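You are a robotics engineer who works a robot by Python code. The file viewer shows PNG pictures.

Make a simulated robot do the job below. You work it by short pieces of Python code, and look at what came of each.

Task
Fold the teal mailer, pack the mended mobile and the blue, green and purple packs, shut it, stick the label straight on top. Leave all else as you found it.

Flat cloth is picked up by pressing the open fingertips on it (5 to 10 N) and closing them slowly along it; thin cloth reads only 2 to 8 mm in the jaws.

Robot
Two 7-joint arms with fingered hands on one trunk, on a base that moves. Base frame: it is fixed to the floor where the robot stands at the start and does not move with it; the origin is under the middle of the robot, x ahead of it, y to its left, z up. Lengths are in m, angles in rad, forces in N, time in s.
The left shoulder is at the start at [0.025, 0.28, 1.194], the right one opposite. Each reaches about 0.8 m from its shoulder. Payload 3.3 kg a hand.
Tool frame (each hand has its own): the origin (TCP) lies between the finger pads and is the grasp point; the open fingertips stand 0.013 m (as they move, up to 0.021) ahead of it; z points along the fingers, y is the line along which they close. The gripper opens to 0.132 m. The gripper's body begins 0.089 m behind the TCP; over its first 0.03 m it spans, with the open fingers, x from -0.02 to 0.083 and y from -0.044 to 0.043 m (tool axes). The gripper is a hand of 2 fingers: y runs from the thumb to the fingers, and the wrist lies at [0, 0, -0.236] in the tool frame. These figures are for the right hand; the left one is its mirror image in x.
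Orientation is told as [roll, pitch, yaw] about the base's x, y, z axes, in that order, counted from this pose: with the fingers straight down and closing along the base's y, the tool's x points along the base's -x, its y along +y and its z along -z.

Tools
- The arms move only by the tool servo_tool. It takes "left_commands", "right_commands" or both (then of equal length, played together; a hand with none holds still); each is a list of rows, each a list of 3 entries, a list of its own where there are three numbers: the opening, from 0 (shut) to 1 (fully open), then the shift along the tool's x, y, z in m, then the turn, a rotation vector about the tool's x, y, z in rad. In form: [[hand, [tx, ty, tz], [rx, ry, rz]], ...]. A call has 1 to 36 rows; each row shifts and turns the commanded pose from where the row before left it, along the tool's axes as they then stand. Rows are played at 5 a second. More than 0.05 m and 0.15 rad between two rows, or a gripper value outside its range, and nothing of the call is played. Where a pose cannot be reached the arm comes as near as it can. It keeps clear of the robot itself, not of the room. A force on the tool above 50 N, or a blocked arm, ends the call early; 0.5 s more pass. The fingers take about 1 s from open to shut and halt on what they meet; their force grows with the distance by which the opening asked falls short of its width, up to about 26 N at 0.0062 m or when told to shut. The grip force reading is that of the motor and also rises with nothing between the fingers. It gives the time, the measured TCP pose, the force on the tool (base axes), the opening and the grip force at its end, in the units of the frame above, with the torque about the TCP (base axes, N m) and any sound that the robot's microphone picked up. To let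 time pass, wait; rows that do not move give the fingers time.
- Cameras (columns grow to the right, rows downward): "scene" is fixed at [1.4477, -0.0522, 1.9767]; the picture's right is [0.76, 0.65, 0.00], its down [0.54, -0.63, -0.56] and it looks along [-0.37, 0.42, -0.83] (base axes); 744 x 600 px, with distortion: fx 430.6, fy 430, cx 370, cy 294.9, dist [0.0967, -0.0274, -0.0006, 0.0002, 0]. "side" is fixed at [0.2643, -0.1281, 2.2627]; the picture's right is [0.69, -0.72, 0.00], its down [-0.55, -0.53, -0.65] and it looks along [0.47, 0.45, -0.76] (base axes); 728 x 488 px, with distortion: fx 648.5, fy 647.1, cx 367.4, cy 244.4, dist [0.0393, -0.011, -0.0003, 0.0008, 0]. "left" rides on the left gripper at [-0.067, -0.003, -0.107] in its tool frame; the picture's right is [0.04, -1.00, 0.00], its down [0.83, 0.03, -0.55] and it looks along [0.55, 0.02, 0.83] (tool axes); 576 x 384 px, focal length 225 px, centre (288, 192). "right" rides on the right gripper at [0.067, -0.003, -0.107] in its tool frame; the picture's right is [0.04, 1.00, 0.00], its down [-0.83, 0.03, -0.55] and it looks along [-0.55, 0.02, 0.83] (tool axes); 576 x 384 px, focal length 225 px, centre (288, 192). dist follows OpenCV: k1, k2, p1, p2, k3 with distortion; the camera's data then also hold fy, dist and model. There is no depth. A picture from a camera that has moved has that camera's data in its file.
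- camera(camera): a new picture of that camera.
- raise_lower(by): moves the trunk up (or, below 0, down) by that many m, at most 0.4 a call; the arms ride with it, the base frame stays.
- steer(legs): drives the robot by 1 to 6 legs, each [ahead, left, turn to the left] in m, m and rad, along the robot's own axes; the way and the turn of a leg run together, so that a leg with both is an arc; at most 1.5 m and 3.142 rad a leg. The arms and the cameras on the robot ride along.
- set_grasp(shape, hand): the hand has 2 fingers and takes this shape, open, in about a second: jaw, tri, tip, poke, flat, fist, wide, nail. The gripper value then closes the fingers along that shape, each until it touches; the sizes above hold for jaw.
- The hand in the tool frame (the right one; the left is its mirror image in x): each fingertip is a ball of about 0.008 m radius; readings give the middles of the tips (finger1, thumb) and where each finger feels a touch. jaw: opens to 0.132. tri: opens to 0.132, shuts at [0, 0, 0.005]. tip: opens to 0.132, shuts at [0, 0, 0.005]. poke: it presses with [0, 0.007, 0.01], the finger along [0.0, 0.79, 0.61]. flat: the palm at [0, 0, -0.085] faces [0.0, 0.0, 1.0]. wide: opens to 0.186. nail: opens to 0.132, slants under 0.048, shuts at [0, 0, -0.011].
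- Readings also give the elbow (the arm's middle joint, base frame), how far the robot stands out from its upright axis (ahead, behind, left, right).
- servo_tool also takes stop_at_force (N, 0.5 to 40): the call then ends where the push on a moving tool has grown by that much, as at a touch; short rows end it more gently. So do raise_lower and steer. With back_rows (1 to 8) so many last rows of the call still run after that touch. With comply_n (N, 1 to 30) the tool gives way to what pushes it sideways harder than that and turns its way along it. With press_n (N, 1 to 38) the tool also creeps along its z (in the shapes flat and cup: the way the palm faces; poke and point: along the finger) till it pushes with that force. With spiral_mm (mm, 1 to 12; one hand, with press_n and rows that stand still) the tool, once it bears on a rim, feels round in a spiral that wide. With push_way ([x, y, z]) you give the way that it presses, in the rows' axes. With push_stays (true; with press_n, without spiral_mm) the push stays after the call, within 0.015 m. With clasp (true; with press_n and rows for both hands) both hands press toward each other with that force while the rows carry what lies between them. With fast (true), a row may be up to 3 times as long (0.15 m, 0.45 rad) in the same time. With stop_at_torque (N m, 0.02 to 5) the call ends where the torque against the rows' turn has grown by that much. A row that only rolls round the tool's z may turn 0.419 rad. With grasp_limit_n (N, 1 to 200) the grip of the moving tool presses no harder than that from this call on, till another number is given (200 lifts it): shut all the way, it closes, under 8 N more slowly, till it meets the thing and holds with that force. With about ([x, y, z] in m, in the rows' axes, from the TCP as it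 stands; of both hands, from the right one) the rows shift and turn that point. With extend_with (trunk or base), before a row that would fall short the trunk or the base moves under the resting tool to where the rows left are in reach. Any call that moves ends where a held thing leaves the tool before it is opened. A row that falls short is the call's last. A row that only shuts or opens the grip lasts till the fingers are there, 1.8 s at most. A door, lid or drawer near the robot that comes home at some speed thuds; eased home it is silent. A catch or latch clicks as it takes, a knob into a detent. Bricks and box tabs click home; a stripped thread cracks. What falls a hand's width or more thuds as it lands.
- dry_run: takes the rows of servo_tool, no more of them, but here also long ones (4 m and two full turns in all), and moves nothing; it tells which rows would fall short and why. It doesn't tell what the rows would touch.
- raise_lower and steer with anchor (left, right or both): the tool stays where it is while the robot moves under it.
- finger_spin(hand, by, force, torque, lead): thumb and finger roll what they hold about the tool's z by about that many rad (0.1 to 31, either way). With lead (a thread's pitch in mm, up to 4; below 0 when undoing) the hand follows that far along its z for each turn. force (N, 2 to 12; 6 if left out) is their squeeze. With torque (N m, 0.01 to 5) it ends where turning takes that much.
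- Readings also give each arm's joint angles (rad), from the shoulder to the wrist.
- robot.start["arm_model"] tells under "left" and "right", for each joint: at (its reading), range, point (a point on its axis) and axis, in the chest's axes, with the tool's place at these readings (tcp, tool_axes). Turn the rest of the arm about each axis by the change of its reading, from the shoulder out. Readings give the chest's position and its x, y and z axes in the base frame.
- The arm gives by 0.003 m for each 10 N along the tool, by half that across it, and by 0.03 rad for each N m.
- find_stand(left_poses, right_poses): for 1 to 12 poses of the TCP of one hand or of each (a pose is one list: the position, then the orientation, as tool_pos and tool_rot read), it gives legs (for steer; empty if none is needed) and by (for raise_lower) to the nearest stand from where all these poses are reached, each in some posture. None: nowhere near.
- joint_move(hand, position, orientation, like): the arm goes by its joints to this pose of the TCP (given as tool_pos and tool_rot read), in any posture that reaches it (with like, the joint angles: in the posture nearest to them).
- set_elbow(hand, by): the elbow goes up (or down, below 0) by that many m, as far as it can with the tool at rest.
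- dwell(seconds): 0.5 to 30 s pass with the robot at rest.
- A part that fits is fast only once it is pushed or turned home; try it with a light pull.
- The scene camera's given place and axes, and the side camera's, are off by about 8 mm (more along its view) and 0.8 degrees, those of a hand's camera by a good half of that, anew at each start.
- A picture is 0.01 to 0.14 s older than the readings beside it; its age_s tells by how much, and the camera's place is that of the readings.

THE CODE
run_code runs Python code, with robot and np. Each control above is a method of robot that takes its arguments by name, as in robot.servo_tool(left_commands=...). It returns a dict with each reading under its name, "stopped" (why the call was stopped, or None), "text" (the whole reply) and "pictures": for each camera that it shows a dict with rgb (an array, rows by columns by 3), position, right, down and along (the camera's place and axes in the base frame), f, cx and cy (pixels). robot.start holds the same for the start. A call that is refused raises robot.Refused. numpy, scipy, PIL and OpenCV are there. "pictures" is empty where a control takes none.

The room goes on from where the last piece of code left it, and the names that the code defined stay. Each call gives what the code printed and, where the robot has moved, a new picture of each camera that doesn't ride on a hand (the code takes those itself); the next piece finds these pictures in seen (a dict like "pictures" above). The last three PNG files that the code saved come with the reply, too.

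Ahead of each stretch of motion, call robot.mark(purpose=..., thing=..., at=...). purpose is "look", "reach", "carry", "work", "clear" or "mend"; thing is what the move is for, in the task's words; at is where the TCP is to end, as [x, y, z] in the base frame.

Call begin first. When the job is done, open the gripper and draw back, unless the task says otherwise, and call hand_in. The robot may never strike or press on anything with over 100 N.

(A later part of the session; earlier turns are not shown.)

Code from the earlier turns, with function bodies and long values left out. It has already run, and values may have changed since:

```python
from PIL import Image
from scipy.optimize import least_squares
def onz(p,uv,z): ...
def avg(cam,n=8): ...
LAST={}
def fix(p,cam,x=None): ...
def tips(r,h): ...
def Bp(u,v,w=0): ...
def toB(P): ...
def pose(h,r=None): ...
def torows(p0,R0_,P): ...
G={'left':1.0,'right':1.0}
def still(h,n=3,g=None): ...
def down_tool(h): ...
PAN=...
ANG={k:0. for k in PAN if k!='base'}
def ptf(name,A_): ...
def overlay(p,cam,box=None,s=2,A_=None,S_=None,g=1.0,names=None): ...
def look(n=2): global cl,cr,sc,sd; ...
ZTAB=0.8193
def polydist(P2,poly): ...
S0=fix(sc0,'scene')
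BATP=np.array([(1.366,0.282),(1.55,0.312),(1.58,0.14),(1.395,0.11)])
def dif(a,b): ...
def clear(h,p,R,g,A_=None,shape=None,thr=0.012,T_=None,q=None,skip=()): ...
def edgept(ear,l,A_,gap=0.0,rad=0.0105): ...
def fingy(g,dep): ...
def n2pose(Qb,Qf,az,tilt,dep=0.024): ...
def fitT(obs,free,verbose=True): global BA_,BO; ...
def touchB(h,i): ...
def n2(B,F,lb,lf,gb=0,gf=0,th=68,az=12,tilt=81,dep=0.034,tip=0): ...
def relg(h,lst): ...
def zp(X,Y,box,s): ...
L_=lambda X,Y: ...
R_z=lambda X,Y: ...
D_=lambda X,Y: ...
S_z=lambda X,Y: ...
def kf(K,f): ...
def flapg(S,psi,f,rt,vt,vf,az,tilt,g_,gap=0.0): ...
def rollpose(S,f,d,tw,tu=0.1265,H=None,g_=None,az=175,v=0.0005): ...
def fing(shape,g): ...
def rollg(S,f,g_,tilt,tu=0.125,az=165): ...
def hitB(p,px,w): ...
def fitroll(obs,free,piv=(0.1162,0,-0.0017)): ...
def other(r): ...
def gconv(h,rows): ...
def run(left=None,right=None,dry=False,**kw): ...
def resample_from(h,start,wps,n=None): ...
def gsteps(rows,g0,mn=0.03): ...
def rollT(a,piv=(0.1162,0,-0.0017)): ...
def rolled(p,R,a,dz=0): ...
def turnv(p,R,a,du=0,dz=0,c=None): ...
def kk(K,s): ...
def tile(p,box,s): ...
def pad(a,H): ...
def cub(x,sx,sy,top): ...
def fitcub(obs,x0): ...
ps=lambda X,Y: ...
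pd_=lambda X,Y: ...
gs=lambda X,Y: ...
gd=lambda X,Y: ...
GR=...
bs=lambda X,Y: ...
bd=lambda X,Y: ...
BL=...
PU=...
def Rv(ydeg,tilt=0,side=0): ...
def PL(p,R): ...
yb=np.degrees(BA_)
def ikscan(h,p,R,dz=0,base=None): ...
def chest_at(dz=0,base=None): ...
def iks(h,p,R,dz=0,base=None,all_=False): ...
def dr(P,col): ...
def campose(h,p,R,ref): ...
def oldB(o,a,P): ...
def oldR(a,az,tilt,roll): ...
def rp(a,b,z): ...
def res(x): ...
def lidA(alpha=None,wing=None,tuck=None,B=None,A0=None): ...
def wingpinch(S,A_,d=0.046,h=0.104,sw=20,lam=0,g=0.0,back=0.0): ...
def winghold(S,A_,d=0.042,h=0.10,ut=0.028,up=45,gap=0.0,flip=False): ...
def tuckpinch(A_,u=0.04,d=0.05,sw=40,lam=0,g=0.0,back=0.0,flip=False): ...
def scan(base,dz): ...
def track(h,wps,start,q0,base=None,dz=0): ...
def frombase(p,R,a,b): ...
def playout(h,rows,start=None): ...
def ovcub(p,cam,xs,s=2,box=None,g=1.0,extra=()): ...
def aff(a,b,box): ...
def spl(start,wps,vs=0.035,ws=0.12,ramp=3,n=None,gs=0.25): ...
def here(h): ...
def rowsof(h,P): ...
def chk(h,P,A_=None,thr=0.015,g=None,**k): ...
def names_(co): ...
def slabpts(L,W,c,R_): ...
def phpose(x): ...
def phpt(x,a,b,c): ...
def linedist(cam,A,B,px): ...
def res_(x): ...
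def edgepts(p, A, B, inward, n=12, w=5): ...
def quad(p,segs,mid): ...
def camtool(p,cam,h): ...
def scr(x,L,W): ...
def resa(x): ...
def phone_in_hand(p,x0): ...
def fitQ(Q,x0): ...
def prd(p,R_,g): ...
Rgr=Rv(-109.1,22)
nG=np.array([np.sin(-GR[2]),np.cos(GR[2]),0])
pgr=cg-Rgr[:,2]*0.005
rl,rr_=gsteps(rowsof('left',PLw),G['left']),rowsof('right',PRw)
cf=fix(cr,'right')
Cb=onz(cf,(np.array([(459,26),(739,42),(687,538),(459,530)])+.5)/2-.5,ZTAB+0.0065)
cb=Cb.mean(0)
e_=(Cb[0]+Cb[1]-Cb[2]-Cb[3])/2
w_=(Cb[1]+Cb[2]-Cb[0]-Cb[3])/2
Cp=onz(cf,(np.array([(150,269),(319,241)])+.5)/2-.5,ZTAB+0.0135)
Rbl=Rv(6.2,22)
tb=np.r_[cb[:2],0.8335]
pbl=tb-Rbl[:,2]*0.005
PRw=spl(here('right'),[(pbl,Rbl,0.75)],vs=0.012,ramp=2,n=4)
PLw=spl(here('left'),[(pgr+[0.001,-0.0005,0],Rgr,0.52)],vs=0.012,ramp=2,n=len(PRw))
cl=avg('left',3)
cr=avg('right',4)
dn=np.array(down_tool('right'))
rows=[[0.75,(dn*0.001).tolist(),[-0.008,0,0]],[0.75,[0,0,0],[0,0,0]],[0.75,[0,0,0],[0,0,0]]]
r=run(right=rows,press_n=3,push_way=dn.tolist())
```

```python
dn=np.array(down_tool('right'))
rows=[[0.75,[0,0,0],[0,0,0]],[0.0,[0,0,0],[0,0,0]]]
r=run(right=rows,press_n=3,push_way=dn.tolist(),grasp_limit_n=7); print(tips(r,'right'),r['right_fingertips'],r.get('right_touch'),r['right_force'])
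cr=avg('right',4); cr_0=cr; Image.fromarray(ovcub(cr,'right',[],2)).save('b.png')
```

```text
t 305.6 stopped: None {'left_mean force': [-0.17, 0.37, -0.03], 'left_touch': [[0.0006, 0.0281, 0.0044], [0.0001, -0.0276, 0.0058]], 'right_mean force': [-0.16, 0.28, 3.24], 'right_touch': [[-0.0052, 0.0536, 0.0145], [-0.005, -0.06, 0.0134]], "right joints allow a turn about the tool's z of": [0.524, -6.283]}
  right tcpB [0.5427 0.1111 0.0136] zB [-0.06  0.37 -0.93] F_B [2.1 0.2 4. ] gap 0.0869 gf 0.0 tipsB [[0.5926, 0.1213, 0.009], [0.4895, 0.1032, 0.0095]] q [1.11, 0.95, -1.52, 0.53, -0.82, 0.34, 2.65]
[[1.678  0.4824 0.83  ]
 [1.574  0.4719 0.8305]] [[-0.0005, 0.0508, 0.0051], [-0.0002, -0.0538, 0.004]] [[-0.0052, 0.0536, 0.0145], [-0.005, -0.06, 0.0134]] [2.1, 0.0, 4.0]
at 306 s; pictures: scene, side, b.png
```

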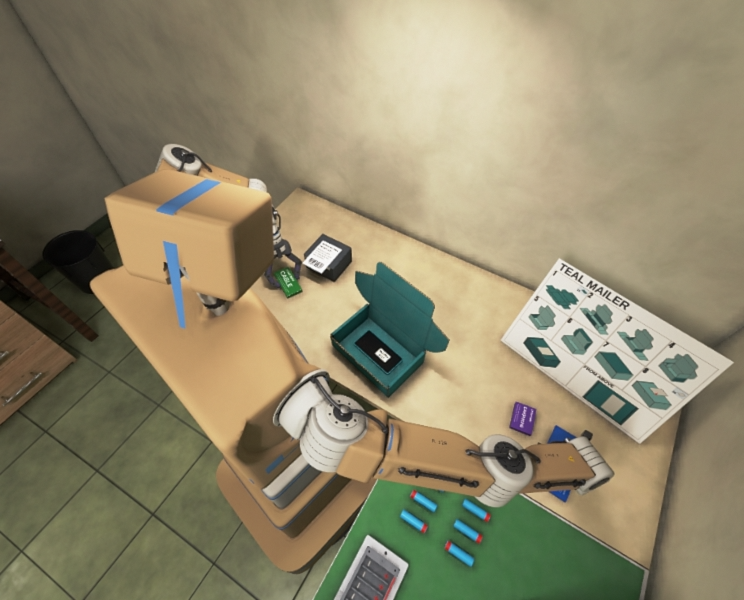

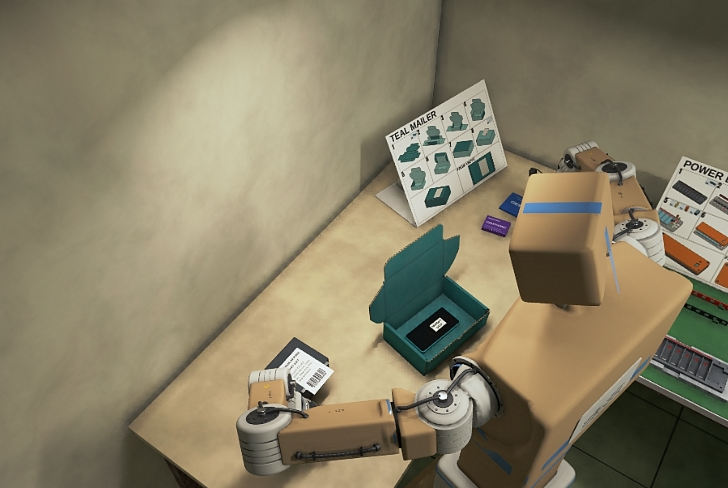

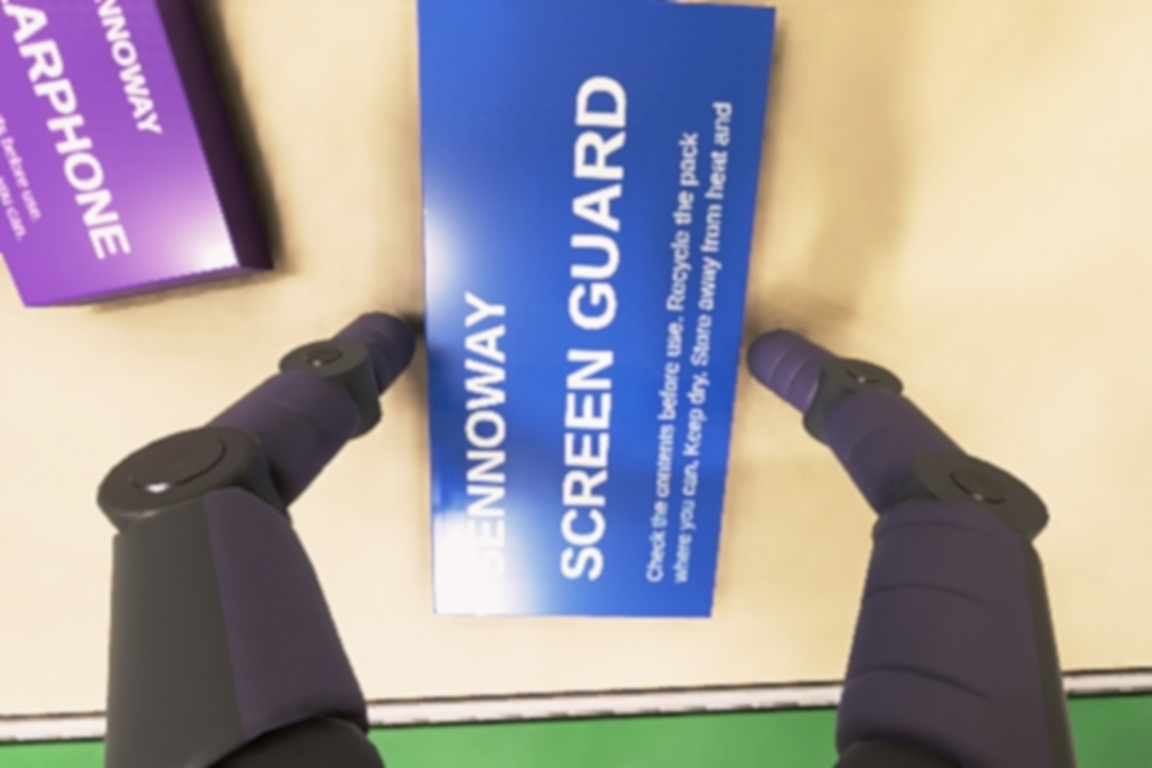

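```python
r=run(right=still('right',4,0.0),grasp_limit_n=7); print(tips(r,'right'),r['right_fingertips'],r.get('right_touch'),r['right_force'])
cr=avg('right',4); cr_0=cr; Image.fromarray(ovcub(cr,'right',[],2)).save('b.png')
```

```text
t 306.9 stopped: None {'left_mean force': [-0.05, 0.04, 0.23], 'left_touch': [[-0.0001, 0.0279, 0.0051], [0.0001, -0.0266, 0.0047]], 'right_mean force': [1.73, -0.3, 4.44], 'right_touch': [[-0.004, 0.044, 0.0129], [-0.0035, -0.0581, 0.0118]], "right joints allow a turn about the tool's z of": [0.524, -6.283]}
  right tcpB [0.5422 0.1102 0.0136] zB [-0.05  0.37 -0.93] F_B [ 1.1 -0.2  6.9] gap 0.0785 gf 7.2 tipsB [[0.5857, 0.1192, 0.0092], [0.4868, 0.1026, 0.0087]] q [1.11, 0.95, -1.51, 0.54, -0.82, 0.32, 2.65]
[[1.671  0.4809 0.8302]
 [1.5712 0.4715 0.8297]] [[-0.0004, 0.0443, 0.0053], [0.0002, -0.0559, 0.0045]] [[-0.004, 0.044, 0.0129], [-0.0035, -0.0581, 0.0118]] [1.1, -0.3, 6.9]
at 307 s; pictures: scene, side, b.png
```

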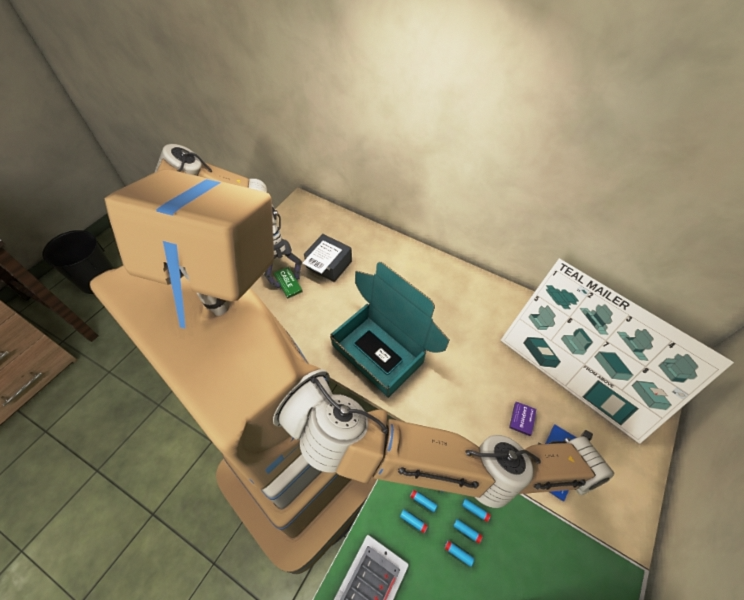

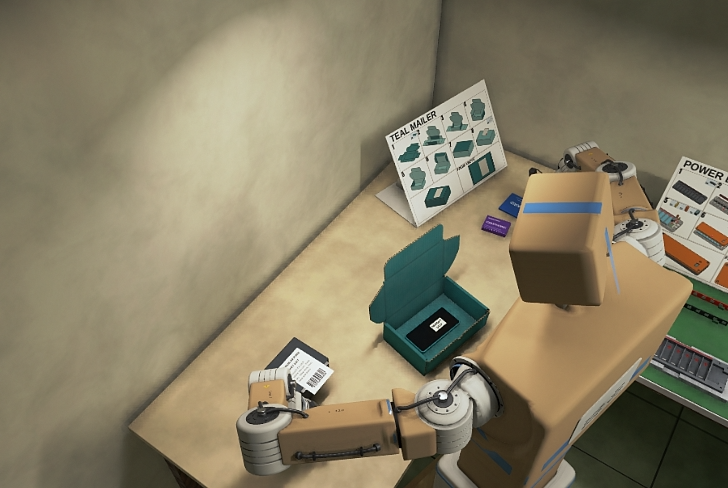

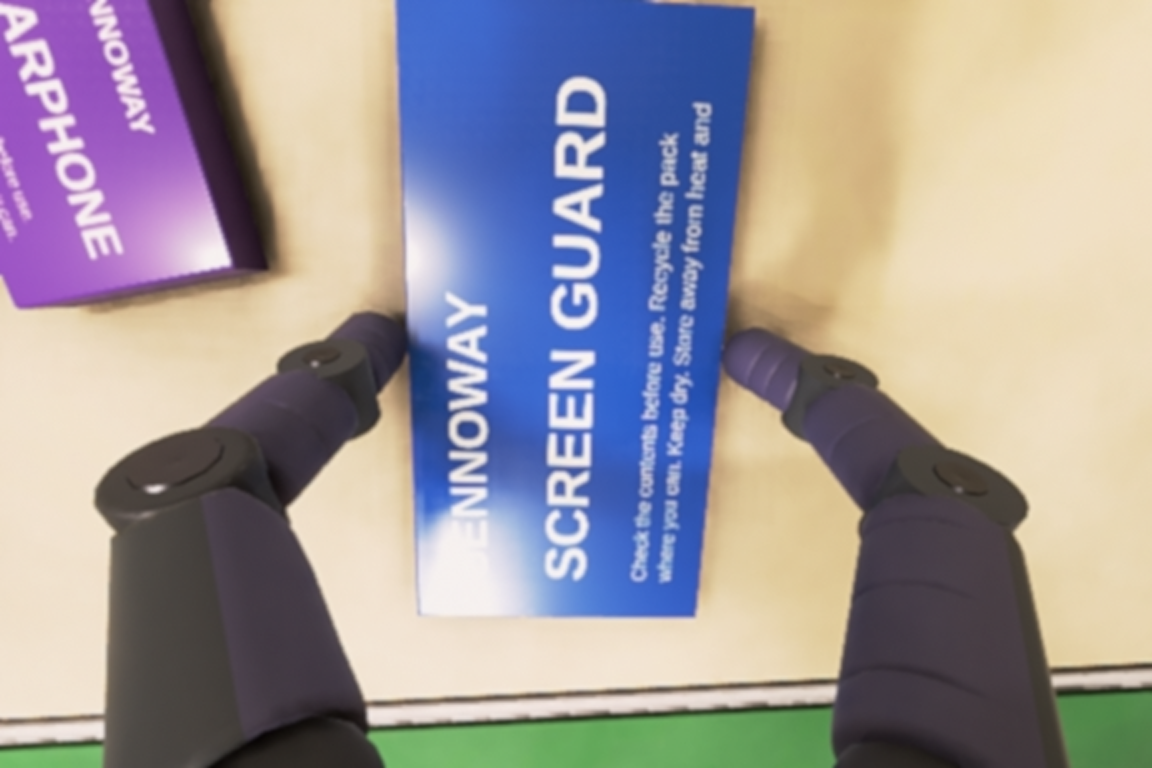

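```python
robot.mark(purpose="carry", thing="blue pack", at=[float(x) for x in Bp(0,0.005,0.02)])
dn=np.array(down_tool('right'))
rows=[[0.0,(-dn*d).tolist(),[0,0,0]] for d in(0.002,0.002,0.002,0.003,0.004,0.004,0.002)]
r=run(right=rows); print(tips(r,'right'),r['right_fingertips'],r.get('right_touch'),r['right_force'],other(r))
cr=avg('right',4); Image.fromarray(ovcub(cr,'right',[],2)).save('b.png')
```

```text
t 308.8 stopped: None {'left_touch': [[-0.0003, 0.0279, 0.0049], [0.0007, -0.0271, 0.0051]], 'right_touch': [[0.0035, 0.0419, 0.0136], [-0.0011, -0.0423, 0.0064]], "right joints allow a turn about the tool's z of": [1.222, -6.283]}
  right tcpB [0.5409 0.11   0.0301] zB [-0.06  0.36 -0.93] F_B [-0.8 -0.3 -0.3] gap 0.0707 gf 7.2 tipsB [[0.5801, 0.1193, 0.025], [0.4935, 0.1029, 0.0265]] q [1.14, 1.0, -1.48, 0.62, -0.88, 0.28, 2.64]
[[1.6655 0.4814 0.846 ]
 [1.5779 0.4713 0.8475]] [[0.0001, 0.0402, 0.0058], [0.0001, -0.0479, 0.0036]] [[0.0035, 0.0419, 0.0136], [-0.0011, -0.0423, 0.0064]] [-0.8, -0.2, -0.3] []
at 309 s; pictures: scene, side, b.png
```

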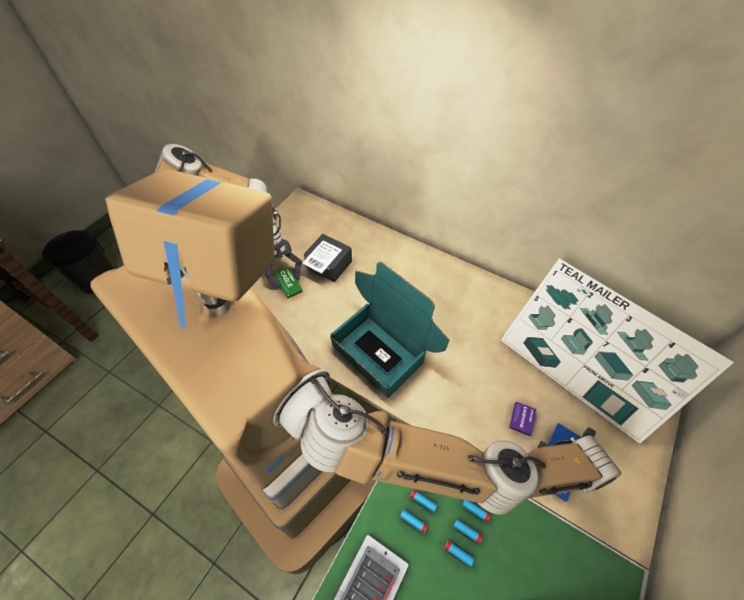

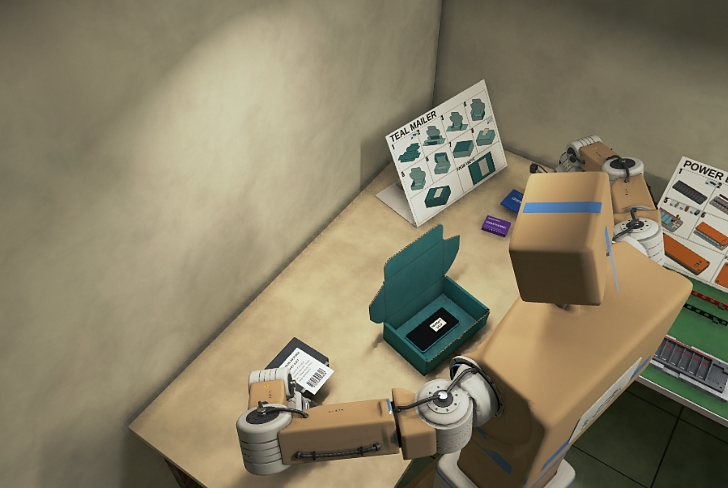

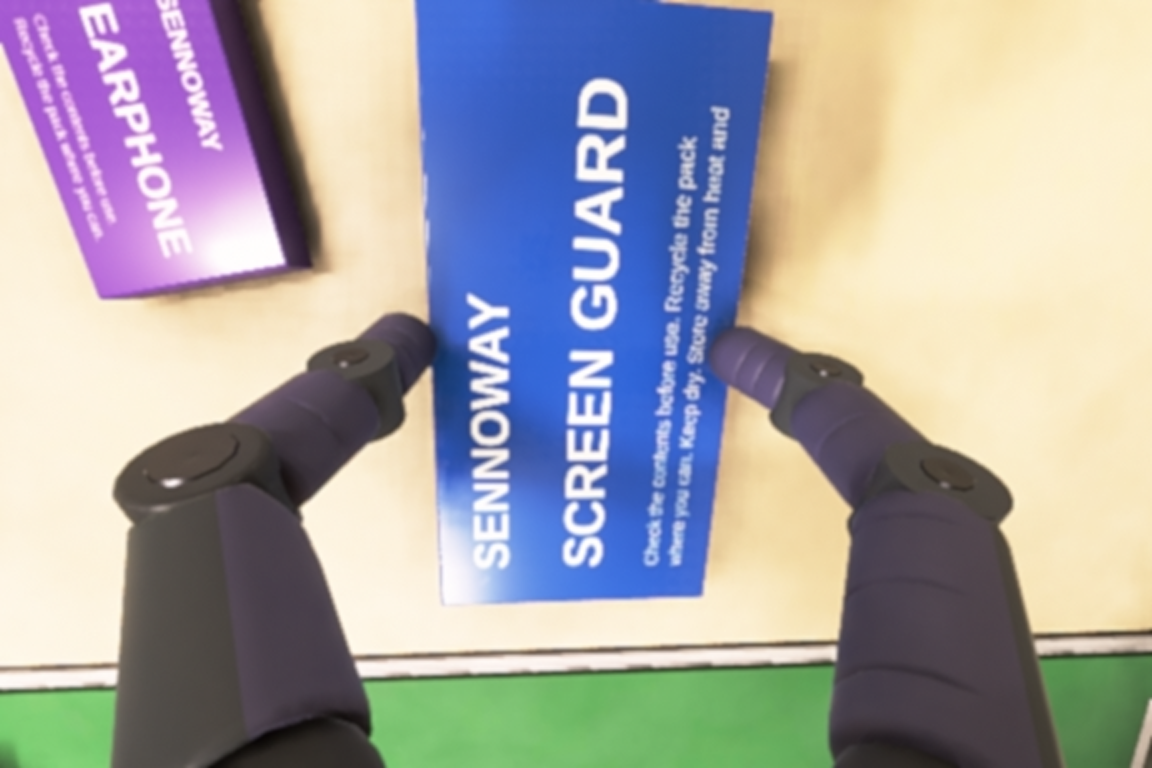

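```python
ctr=camtool(cr,'right','right')
def fitrect(cam,L,W,lines,x0):
    # lines: list of (side, px(2x)) ; side in 'x+','x-','y+','y-'
    def res(x):
        C,Rp=scr(x,L,W); sd_={'y-':(0,1),'x+':(1,2),'y+':(2,3),'x-':(3,0)}
        return np.array([linedist(cam,C[sd_[s][0]],C[sd_[s][1]],(np.array(px)+.5)/2-.5) for s,px in lines])
    s=least_squares(res,x0,x_scale=[.01]*3+[.1]*3); print(s.x[:3].round(4),np.degrees(s.x[3:]).round(1),np.abs(s.fun).max().round(2)); return s.x
x1=fitrect(ctr,0.164,0.0844,[('y-',(397,5)),('y-',(419,612)),('y+',(755,10)),('y+',(695,614)),('x+',(665,3)),('x+',(752,9)),('x-',(422,614)),('x-',(692,617))],[0,0,0.006,0,-0.38,0])
x2=fitrect(ctr,0.164,0.0844,[('y-',(416,5)),('y-',(443,602)),('y+',(773,14)),('y+',(701,594)),('x+',(665,3)),('x+',(770,13)),('x-',(446,603)),('x-',(699,596))],x1)
pt,Rt_=pose('right'); print((pt+scr(x2,0.164,0.0844)[0]@Rt_.T).round(4))
Image.fromarray(np.hstack([tile(cr,(140,130,260,230),7),tile(cr,(330,130,450,230),7)])).save('a.png')
sd=avg('side',4); sc=avg('scene',4); Image.fromarray(np.hstack([tile(sd,(470,160,560,250),9),tile(sc,(510,410,600,500),9)])).save('b.png')
```

```text
[-0.0009 -0.006   0.0099] [  0.6 -22.2  -0.3] 0.4
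[-0.0022 -0.0007  0.013 ] [  3.9 -19.2   0.2] 0.98
[[1.5922 0.3913 0.8373]
 [1.5736 0.5541 0.8443]
 [1.6573 0.5639 0.8391]
 [1.6759 0.4011 0.8321]]
at 309 s; pictures: a.png, b.png
```

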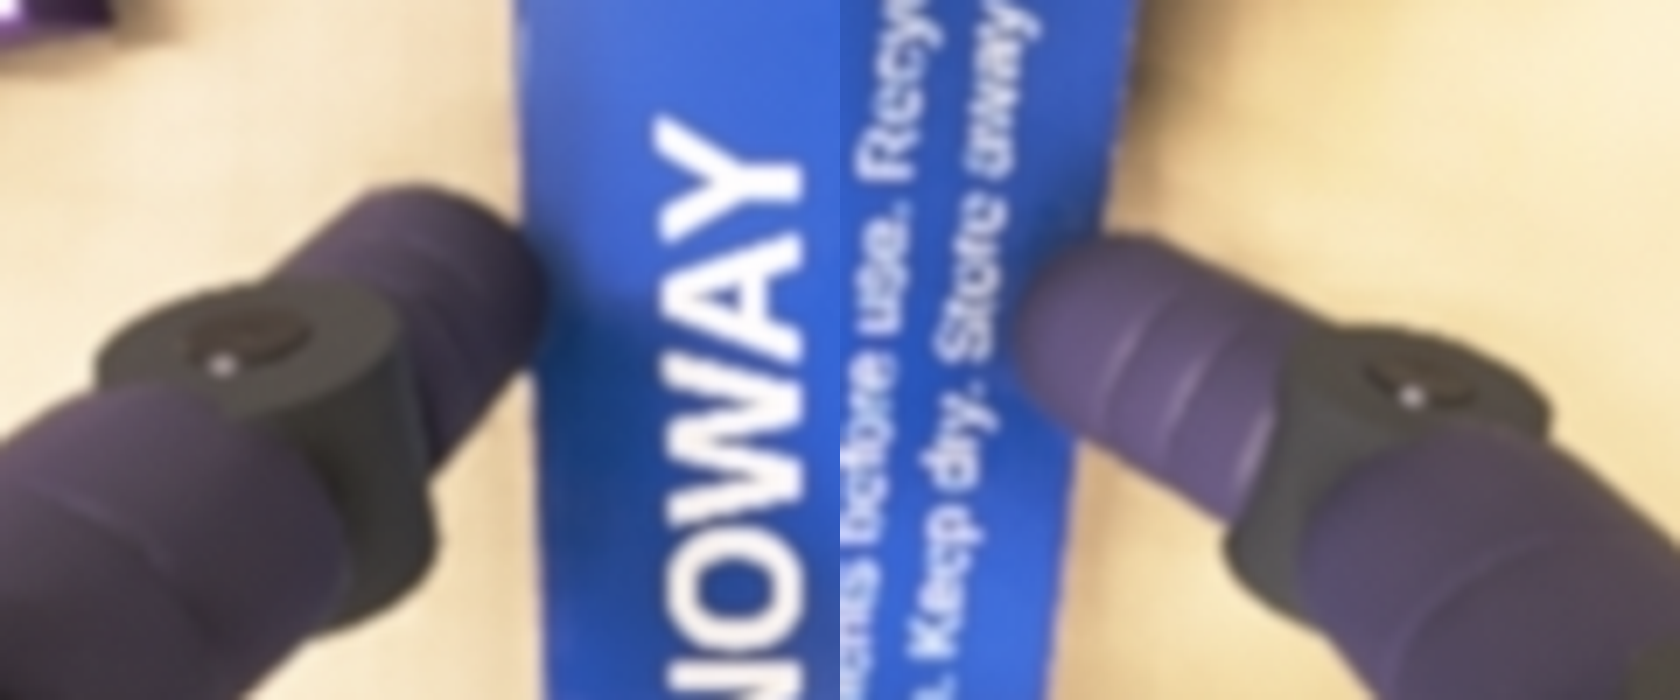

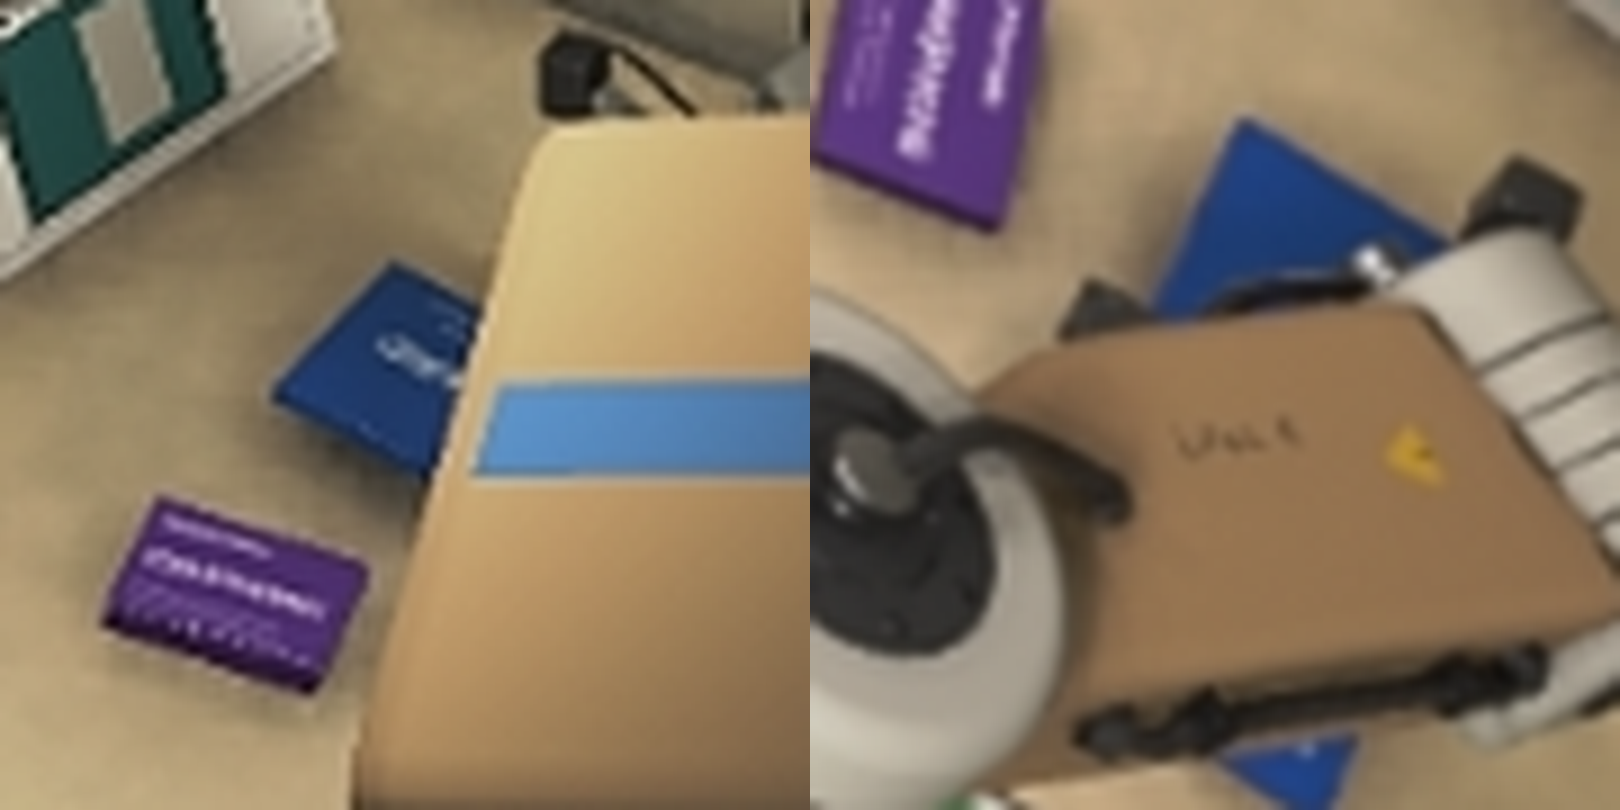

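```python
Rcur=pose('right')[1]; pr0=pose('right')[0]
Rbx=Rv(90+yb,20)
wR_=[(np.array([1.60,0.455,0.872]),Rv(12,22),0),(np.array([1.47,0.39,0.888]),Rv(52,22),0),(Bp(0.25,-0.022,0.118),Rv(82,21),0),(Bp(0.13,-0.012,0.122),Rbx,0),(Bp(0.004,0.003,0.112),Rbx,0)]
PRw=spl(here('right'),wR_,vs=0.028,ws=0.085,ramp=4); print(len(PRw)); chk('right',PRw,g=0.55,thr=0.015)
def slabclear(P,xin,L,W,T,thr=0.02):
    Cs,Rp=scr(xin,L,W); pts=np.array([xin[:3]+Rp@np.array([a*L/2,b*W/2,c]) for a in np.linspace(-1,1,9) for b in(-1,0,1) for c in(0,T)])
    for i,w in enumerate(P):
        W_=w[0]+pts@w[1].T; B_=toB(W_); out={}
        for n,(par,hg,poly) in PAN.items():
            Rp_,tp=ptf(n,ANG); Lc=(B_-tp)@Rp_; d=np.hypot(polydist(Lc[:,:2],poly),Lc[:,2]).min()
            if d<thr: out[n]=round(d*1000)
        dp=np.hypot(polydist(W_[:,:2],[cub(PU,a,b,1)[:2] for a,b in((-1,-1),(1,-1),(1,1),(-1,1))]),np.maximum(W_[:,2]-0.834,0)).min()
        db=np.hypot(polydist(W_[:,:2],BATP),np.maximum(W_[:,2]-0.840,0)).min()
        if dp<thr: out['purple']=round(dp*1000)
        if db<thr: out['bat']=round(db*1000)
        if out: print(i,toB(w[0]).round(3),out)
slabclear(PRw,x2,0.165,0.085,0.007)
pl0,Rl0=pose('left'); Rgb=Rv(-90+yb,20)
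wL_=[(pl0-Rl0[:,2]*0.03-nG*0.005,Rl0,0),(np.array([0.675,0.395,0.915]),Rv(-106,22),0),(Bp(-0.33,-0.03,0.122),Rv(-100,21),0),(Bp(-0.255,-0.02,0.122),Rgb,0)]
PLw=spl(here('left'),wL_,vs=0.028,ramp=3,n=len(PRw)); print(min(prd(w[0],w[1],0.38)[1] for w in PLw),min(prd(w[0],w[1],0.38)[3] for w in PLw),min(prd(w[0],w[1],0.38)[4] for w in PLw)); chk('left',PLw[10:],g=0.38)
rl,rr_=rowsof('left',PLw),rowsof('right',PRw)
run(left=rl,right=rr_+torows(PRw[-1][0],PRw[-1][1],[(Bp(0.004,0.003,0.022),Rbx,0)]),dry=True)
track('right',wR_,pose('right'),LAST['right_joint angles'])
```

```text
28
18 17 16
DRY 29 every row is in reach
left fingertips at the last pose, as now bent (base frame): [[0.821, 0.37, 0.938], [0.826, 0.436, 0.938]]
right fingertips at the last pose, as now bent (base frame): [[1.083, 0.45, 0.836], [1.077, 0.361, 0.838]]
maxerr 0.0 minmargin 0.06 end [1.42, 0.41, -1.6, 1.83, -1.18, -0.1, 2.94] maxstep 0.16
at 309 s; pictures: scene, side
```

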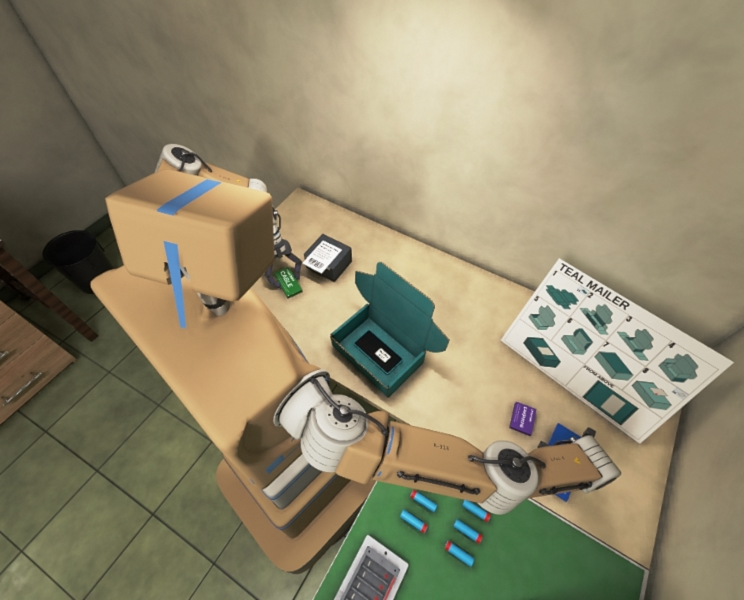

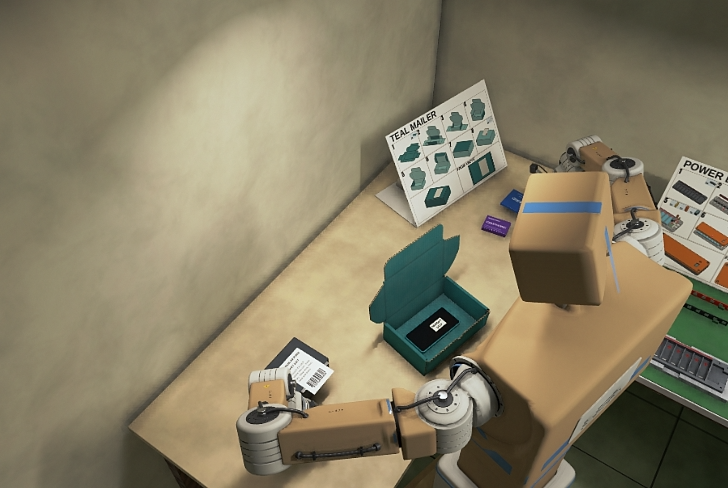

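```python
Rbx=Rv(90+yb+1,21)
wR_=[(np.array([1.60,0.46,0.872]),Rv(12,22),0),(np.array([1.47,0.405,0.888]),Rv(52,22),0),(Bp(0.25,-0.02,0.118),Rv(82,22),0),(Bp(0.13,-0.012,0.12),Rv(90+yb+1,22),0),(Bp(0.004,0.003,0.108),Rbx,0)]
PRw=spl(here('right'),wR_,vs=0.028,ws=0.085,ramp=4); chk('right',PRw,g=0.55,thr=0.012); slabclear(PRw,x2,0.165,0.085,0.007,0.015)
PLw=spl(here('left'),wL_,vs=0.028,ramp=3,n=len(PRw))
rl,rr_=rowsof('left',PLw),rowsof('right',PRw)
rr=run(left=rl,right=rr_,dry=True)
if 'every row' in rr['text']:
    robot.mark(purpose="carry", thing="blue pack (right hand), green pack (left hand)", at=[float(x) for x in Bp(0,0.005,0.02)])
    r=run(left=rl,right=rr_); print(r['right_fingertips'],r['left_fingertips'],other(r))
    cl=avg('left',3); cr=avg('right',4); Image.fromarray(overlay(cl,'left',names=['base','F','B'])).save('a.png'); Image.fromarray(overlay(cr,'right',names=['base','F','B'])).save('b.png')
```

```text
DRY 28 every row is in reach
left fingertips at the last pose, as now bent (base frame): [[0.821, 0.37, 0.938], [0.826, 0.436, 0.938]]
right fingertips at the last pose, as now bent (base frame): [[1.082, 0.45, 0.922], [1.078, 0.361, 0.923]]
t 311.3 stopped: stopped in row 11 (right hand): the held thing left the tool; the commanded pose is now the measured one {'left_touch': [[0.0004, 0.0288, 0.0051], [0.0002, -0.0268, 0.0053]], "left joints allow a turn about the tool's z of": [1.92, -4.014], "right joints allow a turn about the tool's z of": [0.524, -5.585], 'stopped in row 11 (right hand)': 'the held thing left the tool; the commanded pose is now the measured one'}
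  left tcpB [-0.4024 -0.0376  0.0885] zB [ 0.37 -0.07 -0.93] F_B [-0.5  0.2 -0.1] gap 0.0492 gf 10.4 tipsB [[-0.407, -0.0706, 0.0841], [-0.3942, -0.0059, 0.0836]] q [1.63, 1.18, -2.01, 1.92, -1.0, 0.22, -1.04]
  right tcpB [0.421  0.0398 0.0624] zB [-0.27  0.26 -0.93] F_B [ 1.5  0.1 -0.2] gap 0.0368 gf 0.1 tipsB [[0.4362, 0.0582, 0.0585], [0.3987, 0.0177, 0.0567]] q [1.07, 1.32, -1.37, 1.43, -0.97, 0.17, 2.4]
[[-0.0004, 0.0238, 0.0043], [-0.0006, -0.0314, 0.0055]] [[0.0006, 0.0333, 0.0048], [-0.0005, -0.0327, 0.0052]] ['stopped in row 11 (right hand): the held thing left the tool; the commanded pose is now the measured one']
at 312 s; pictures: scene, side, a.png, b.png
```

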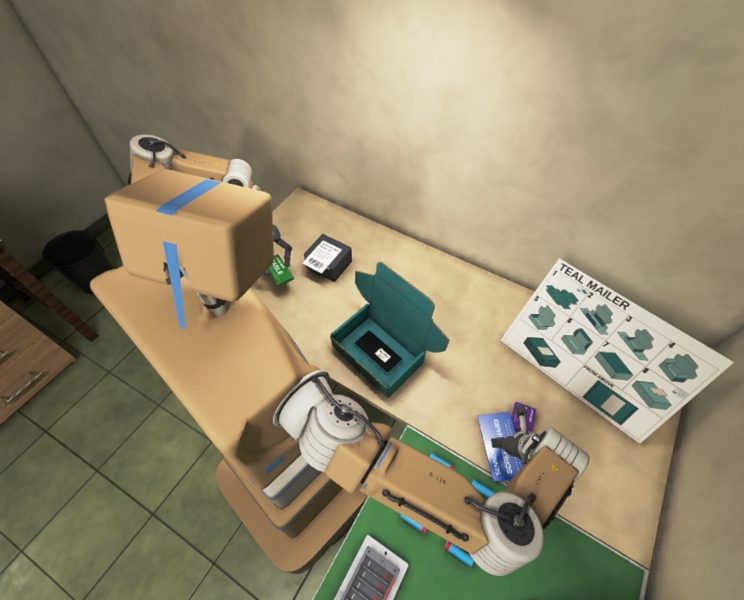

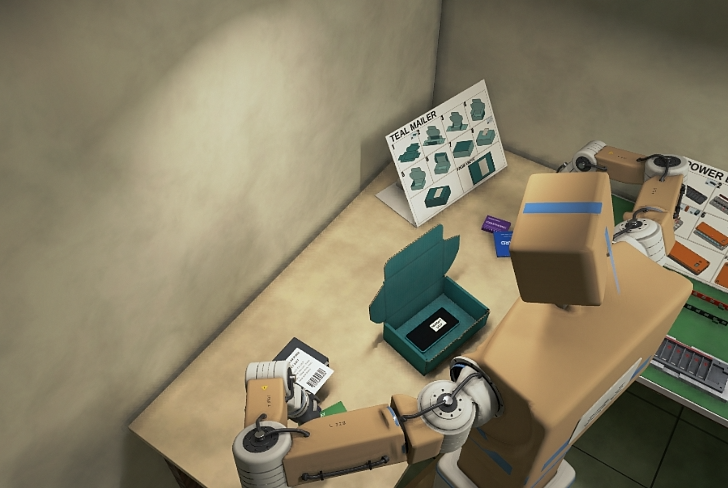

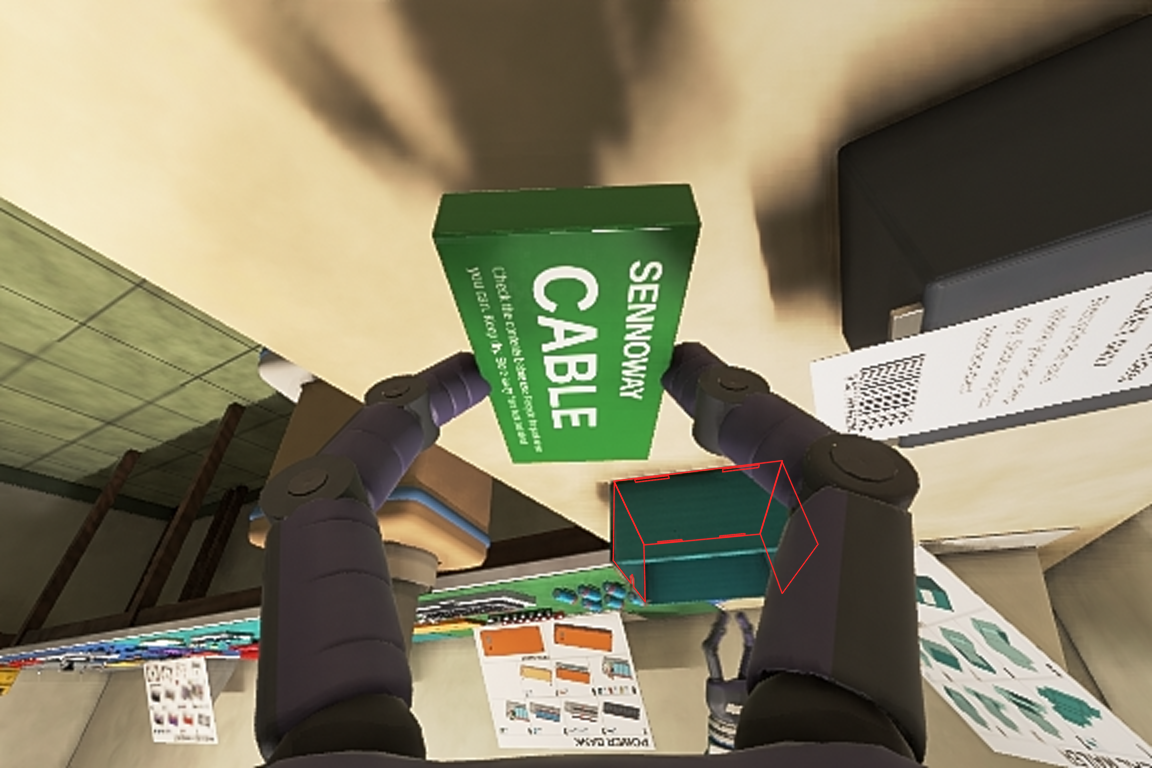

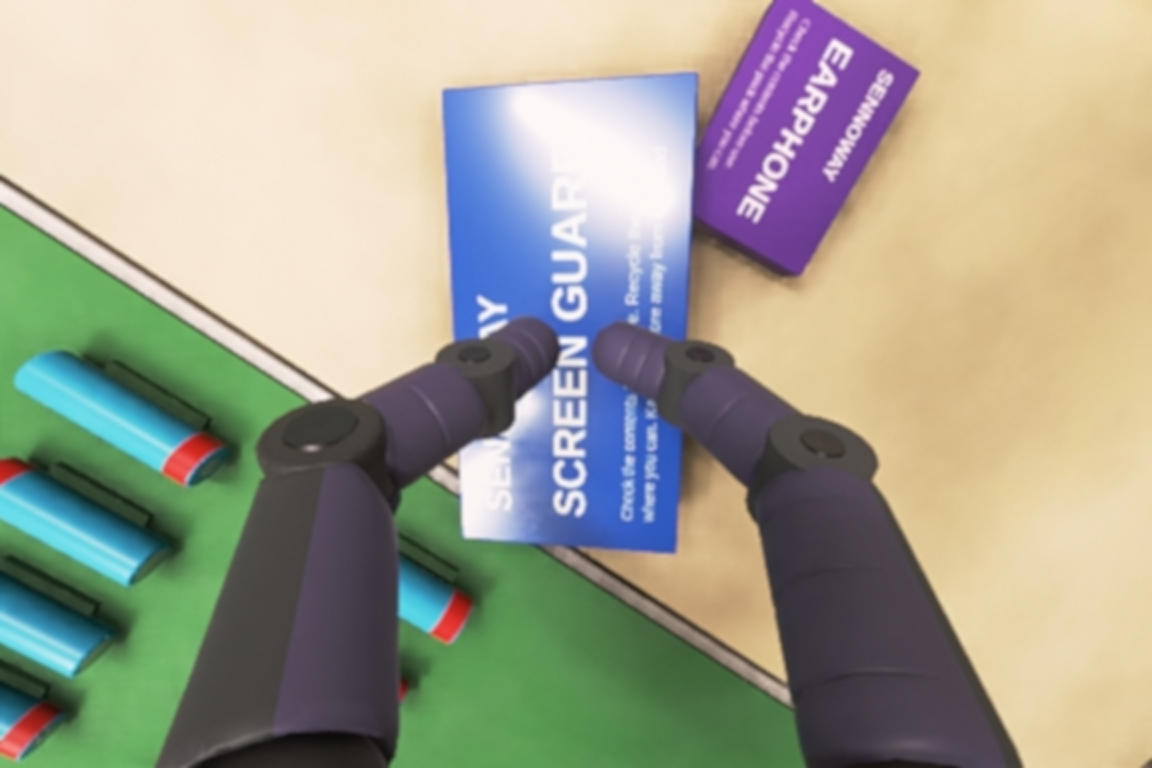

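```python
look(5)
Image.fromarray(overlay(cr,'right',names=[])).save('a.png')
Image.fromarray(np.hstack([tile(sc,(420,390,560,510),7),tile(sd,(430,175,570,295),7)])).save('b.png')
ctr=camtool(cr,'right','right')
x3=fitrect(ctr,0.164,0.0844,[('y-',(443,92)),('y-',(462,535)),('y+',(698,75)),('y+',(676,549)),('x+',(446,89)),('x+',(695,72)),('x-',(466,539)),('x-',(673,553))],[0,0,0.05,0,-0.38,0])
pt,Rt_=pose('right'); C3=pt+scr(x3,0.164,0.0844)[0]@Rt_.T; print(C3.round(4), (C3[:,2]-ZTAB).round(4))
cf=fix(cr,'right'); Cp=onz(cf,(np.array([(921,72),(799,275),(695,217)])+.5)/2-.5,ZTAB+0.0135); print(Cp.round(4))
Image.fromarray(np.hstack([tile(S0,(400,420,540,580),6) if isinstance(S0,dict) else tile(sc,(400,420,540,580),6),tile(sc,(400,420,540,580),6)])).save('c.png')
```

```text
[-0.0163 -0.0055  0.0473] [ -8.4 -23.5  -3.9] 0.49
[[1.525  0.3247 0.8291]
 [1.4083 0.4398 0.8235]
 [1.4664 0.4993 0.8376]
 [1.5831 0.3842 0.8432]] [0.0098 0.0042 0.0183 0.0239]
[[1.5167 0.5552 0.8328]
 [1.5392 0.4856 0.8328]
 [1.4986 0.4717 0.8328]]
at 312 s; pictures: a.png, b.png, c.png
```

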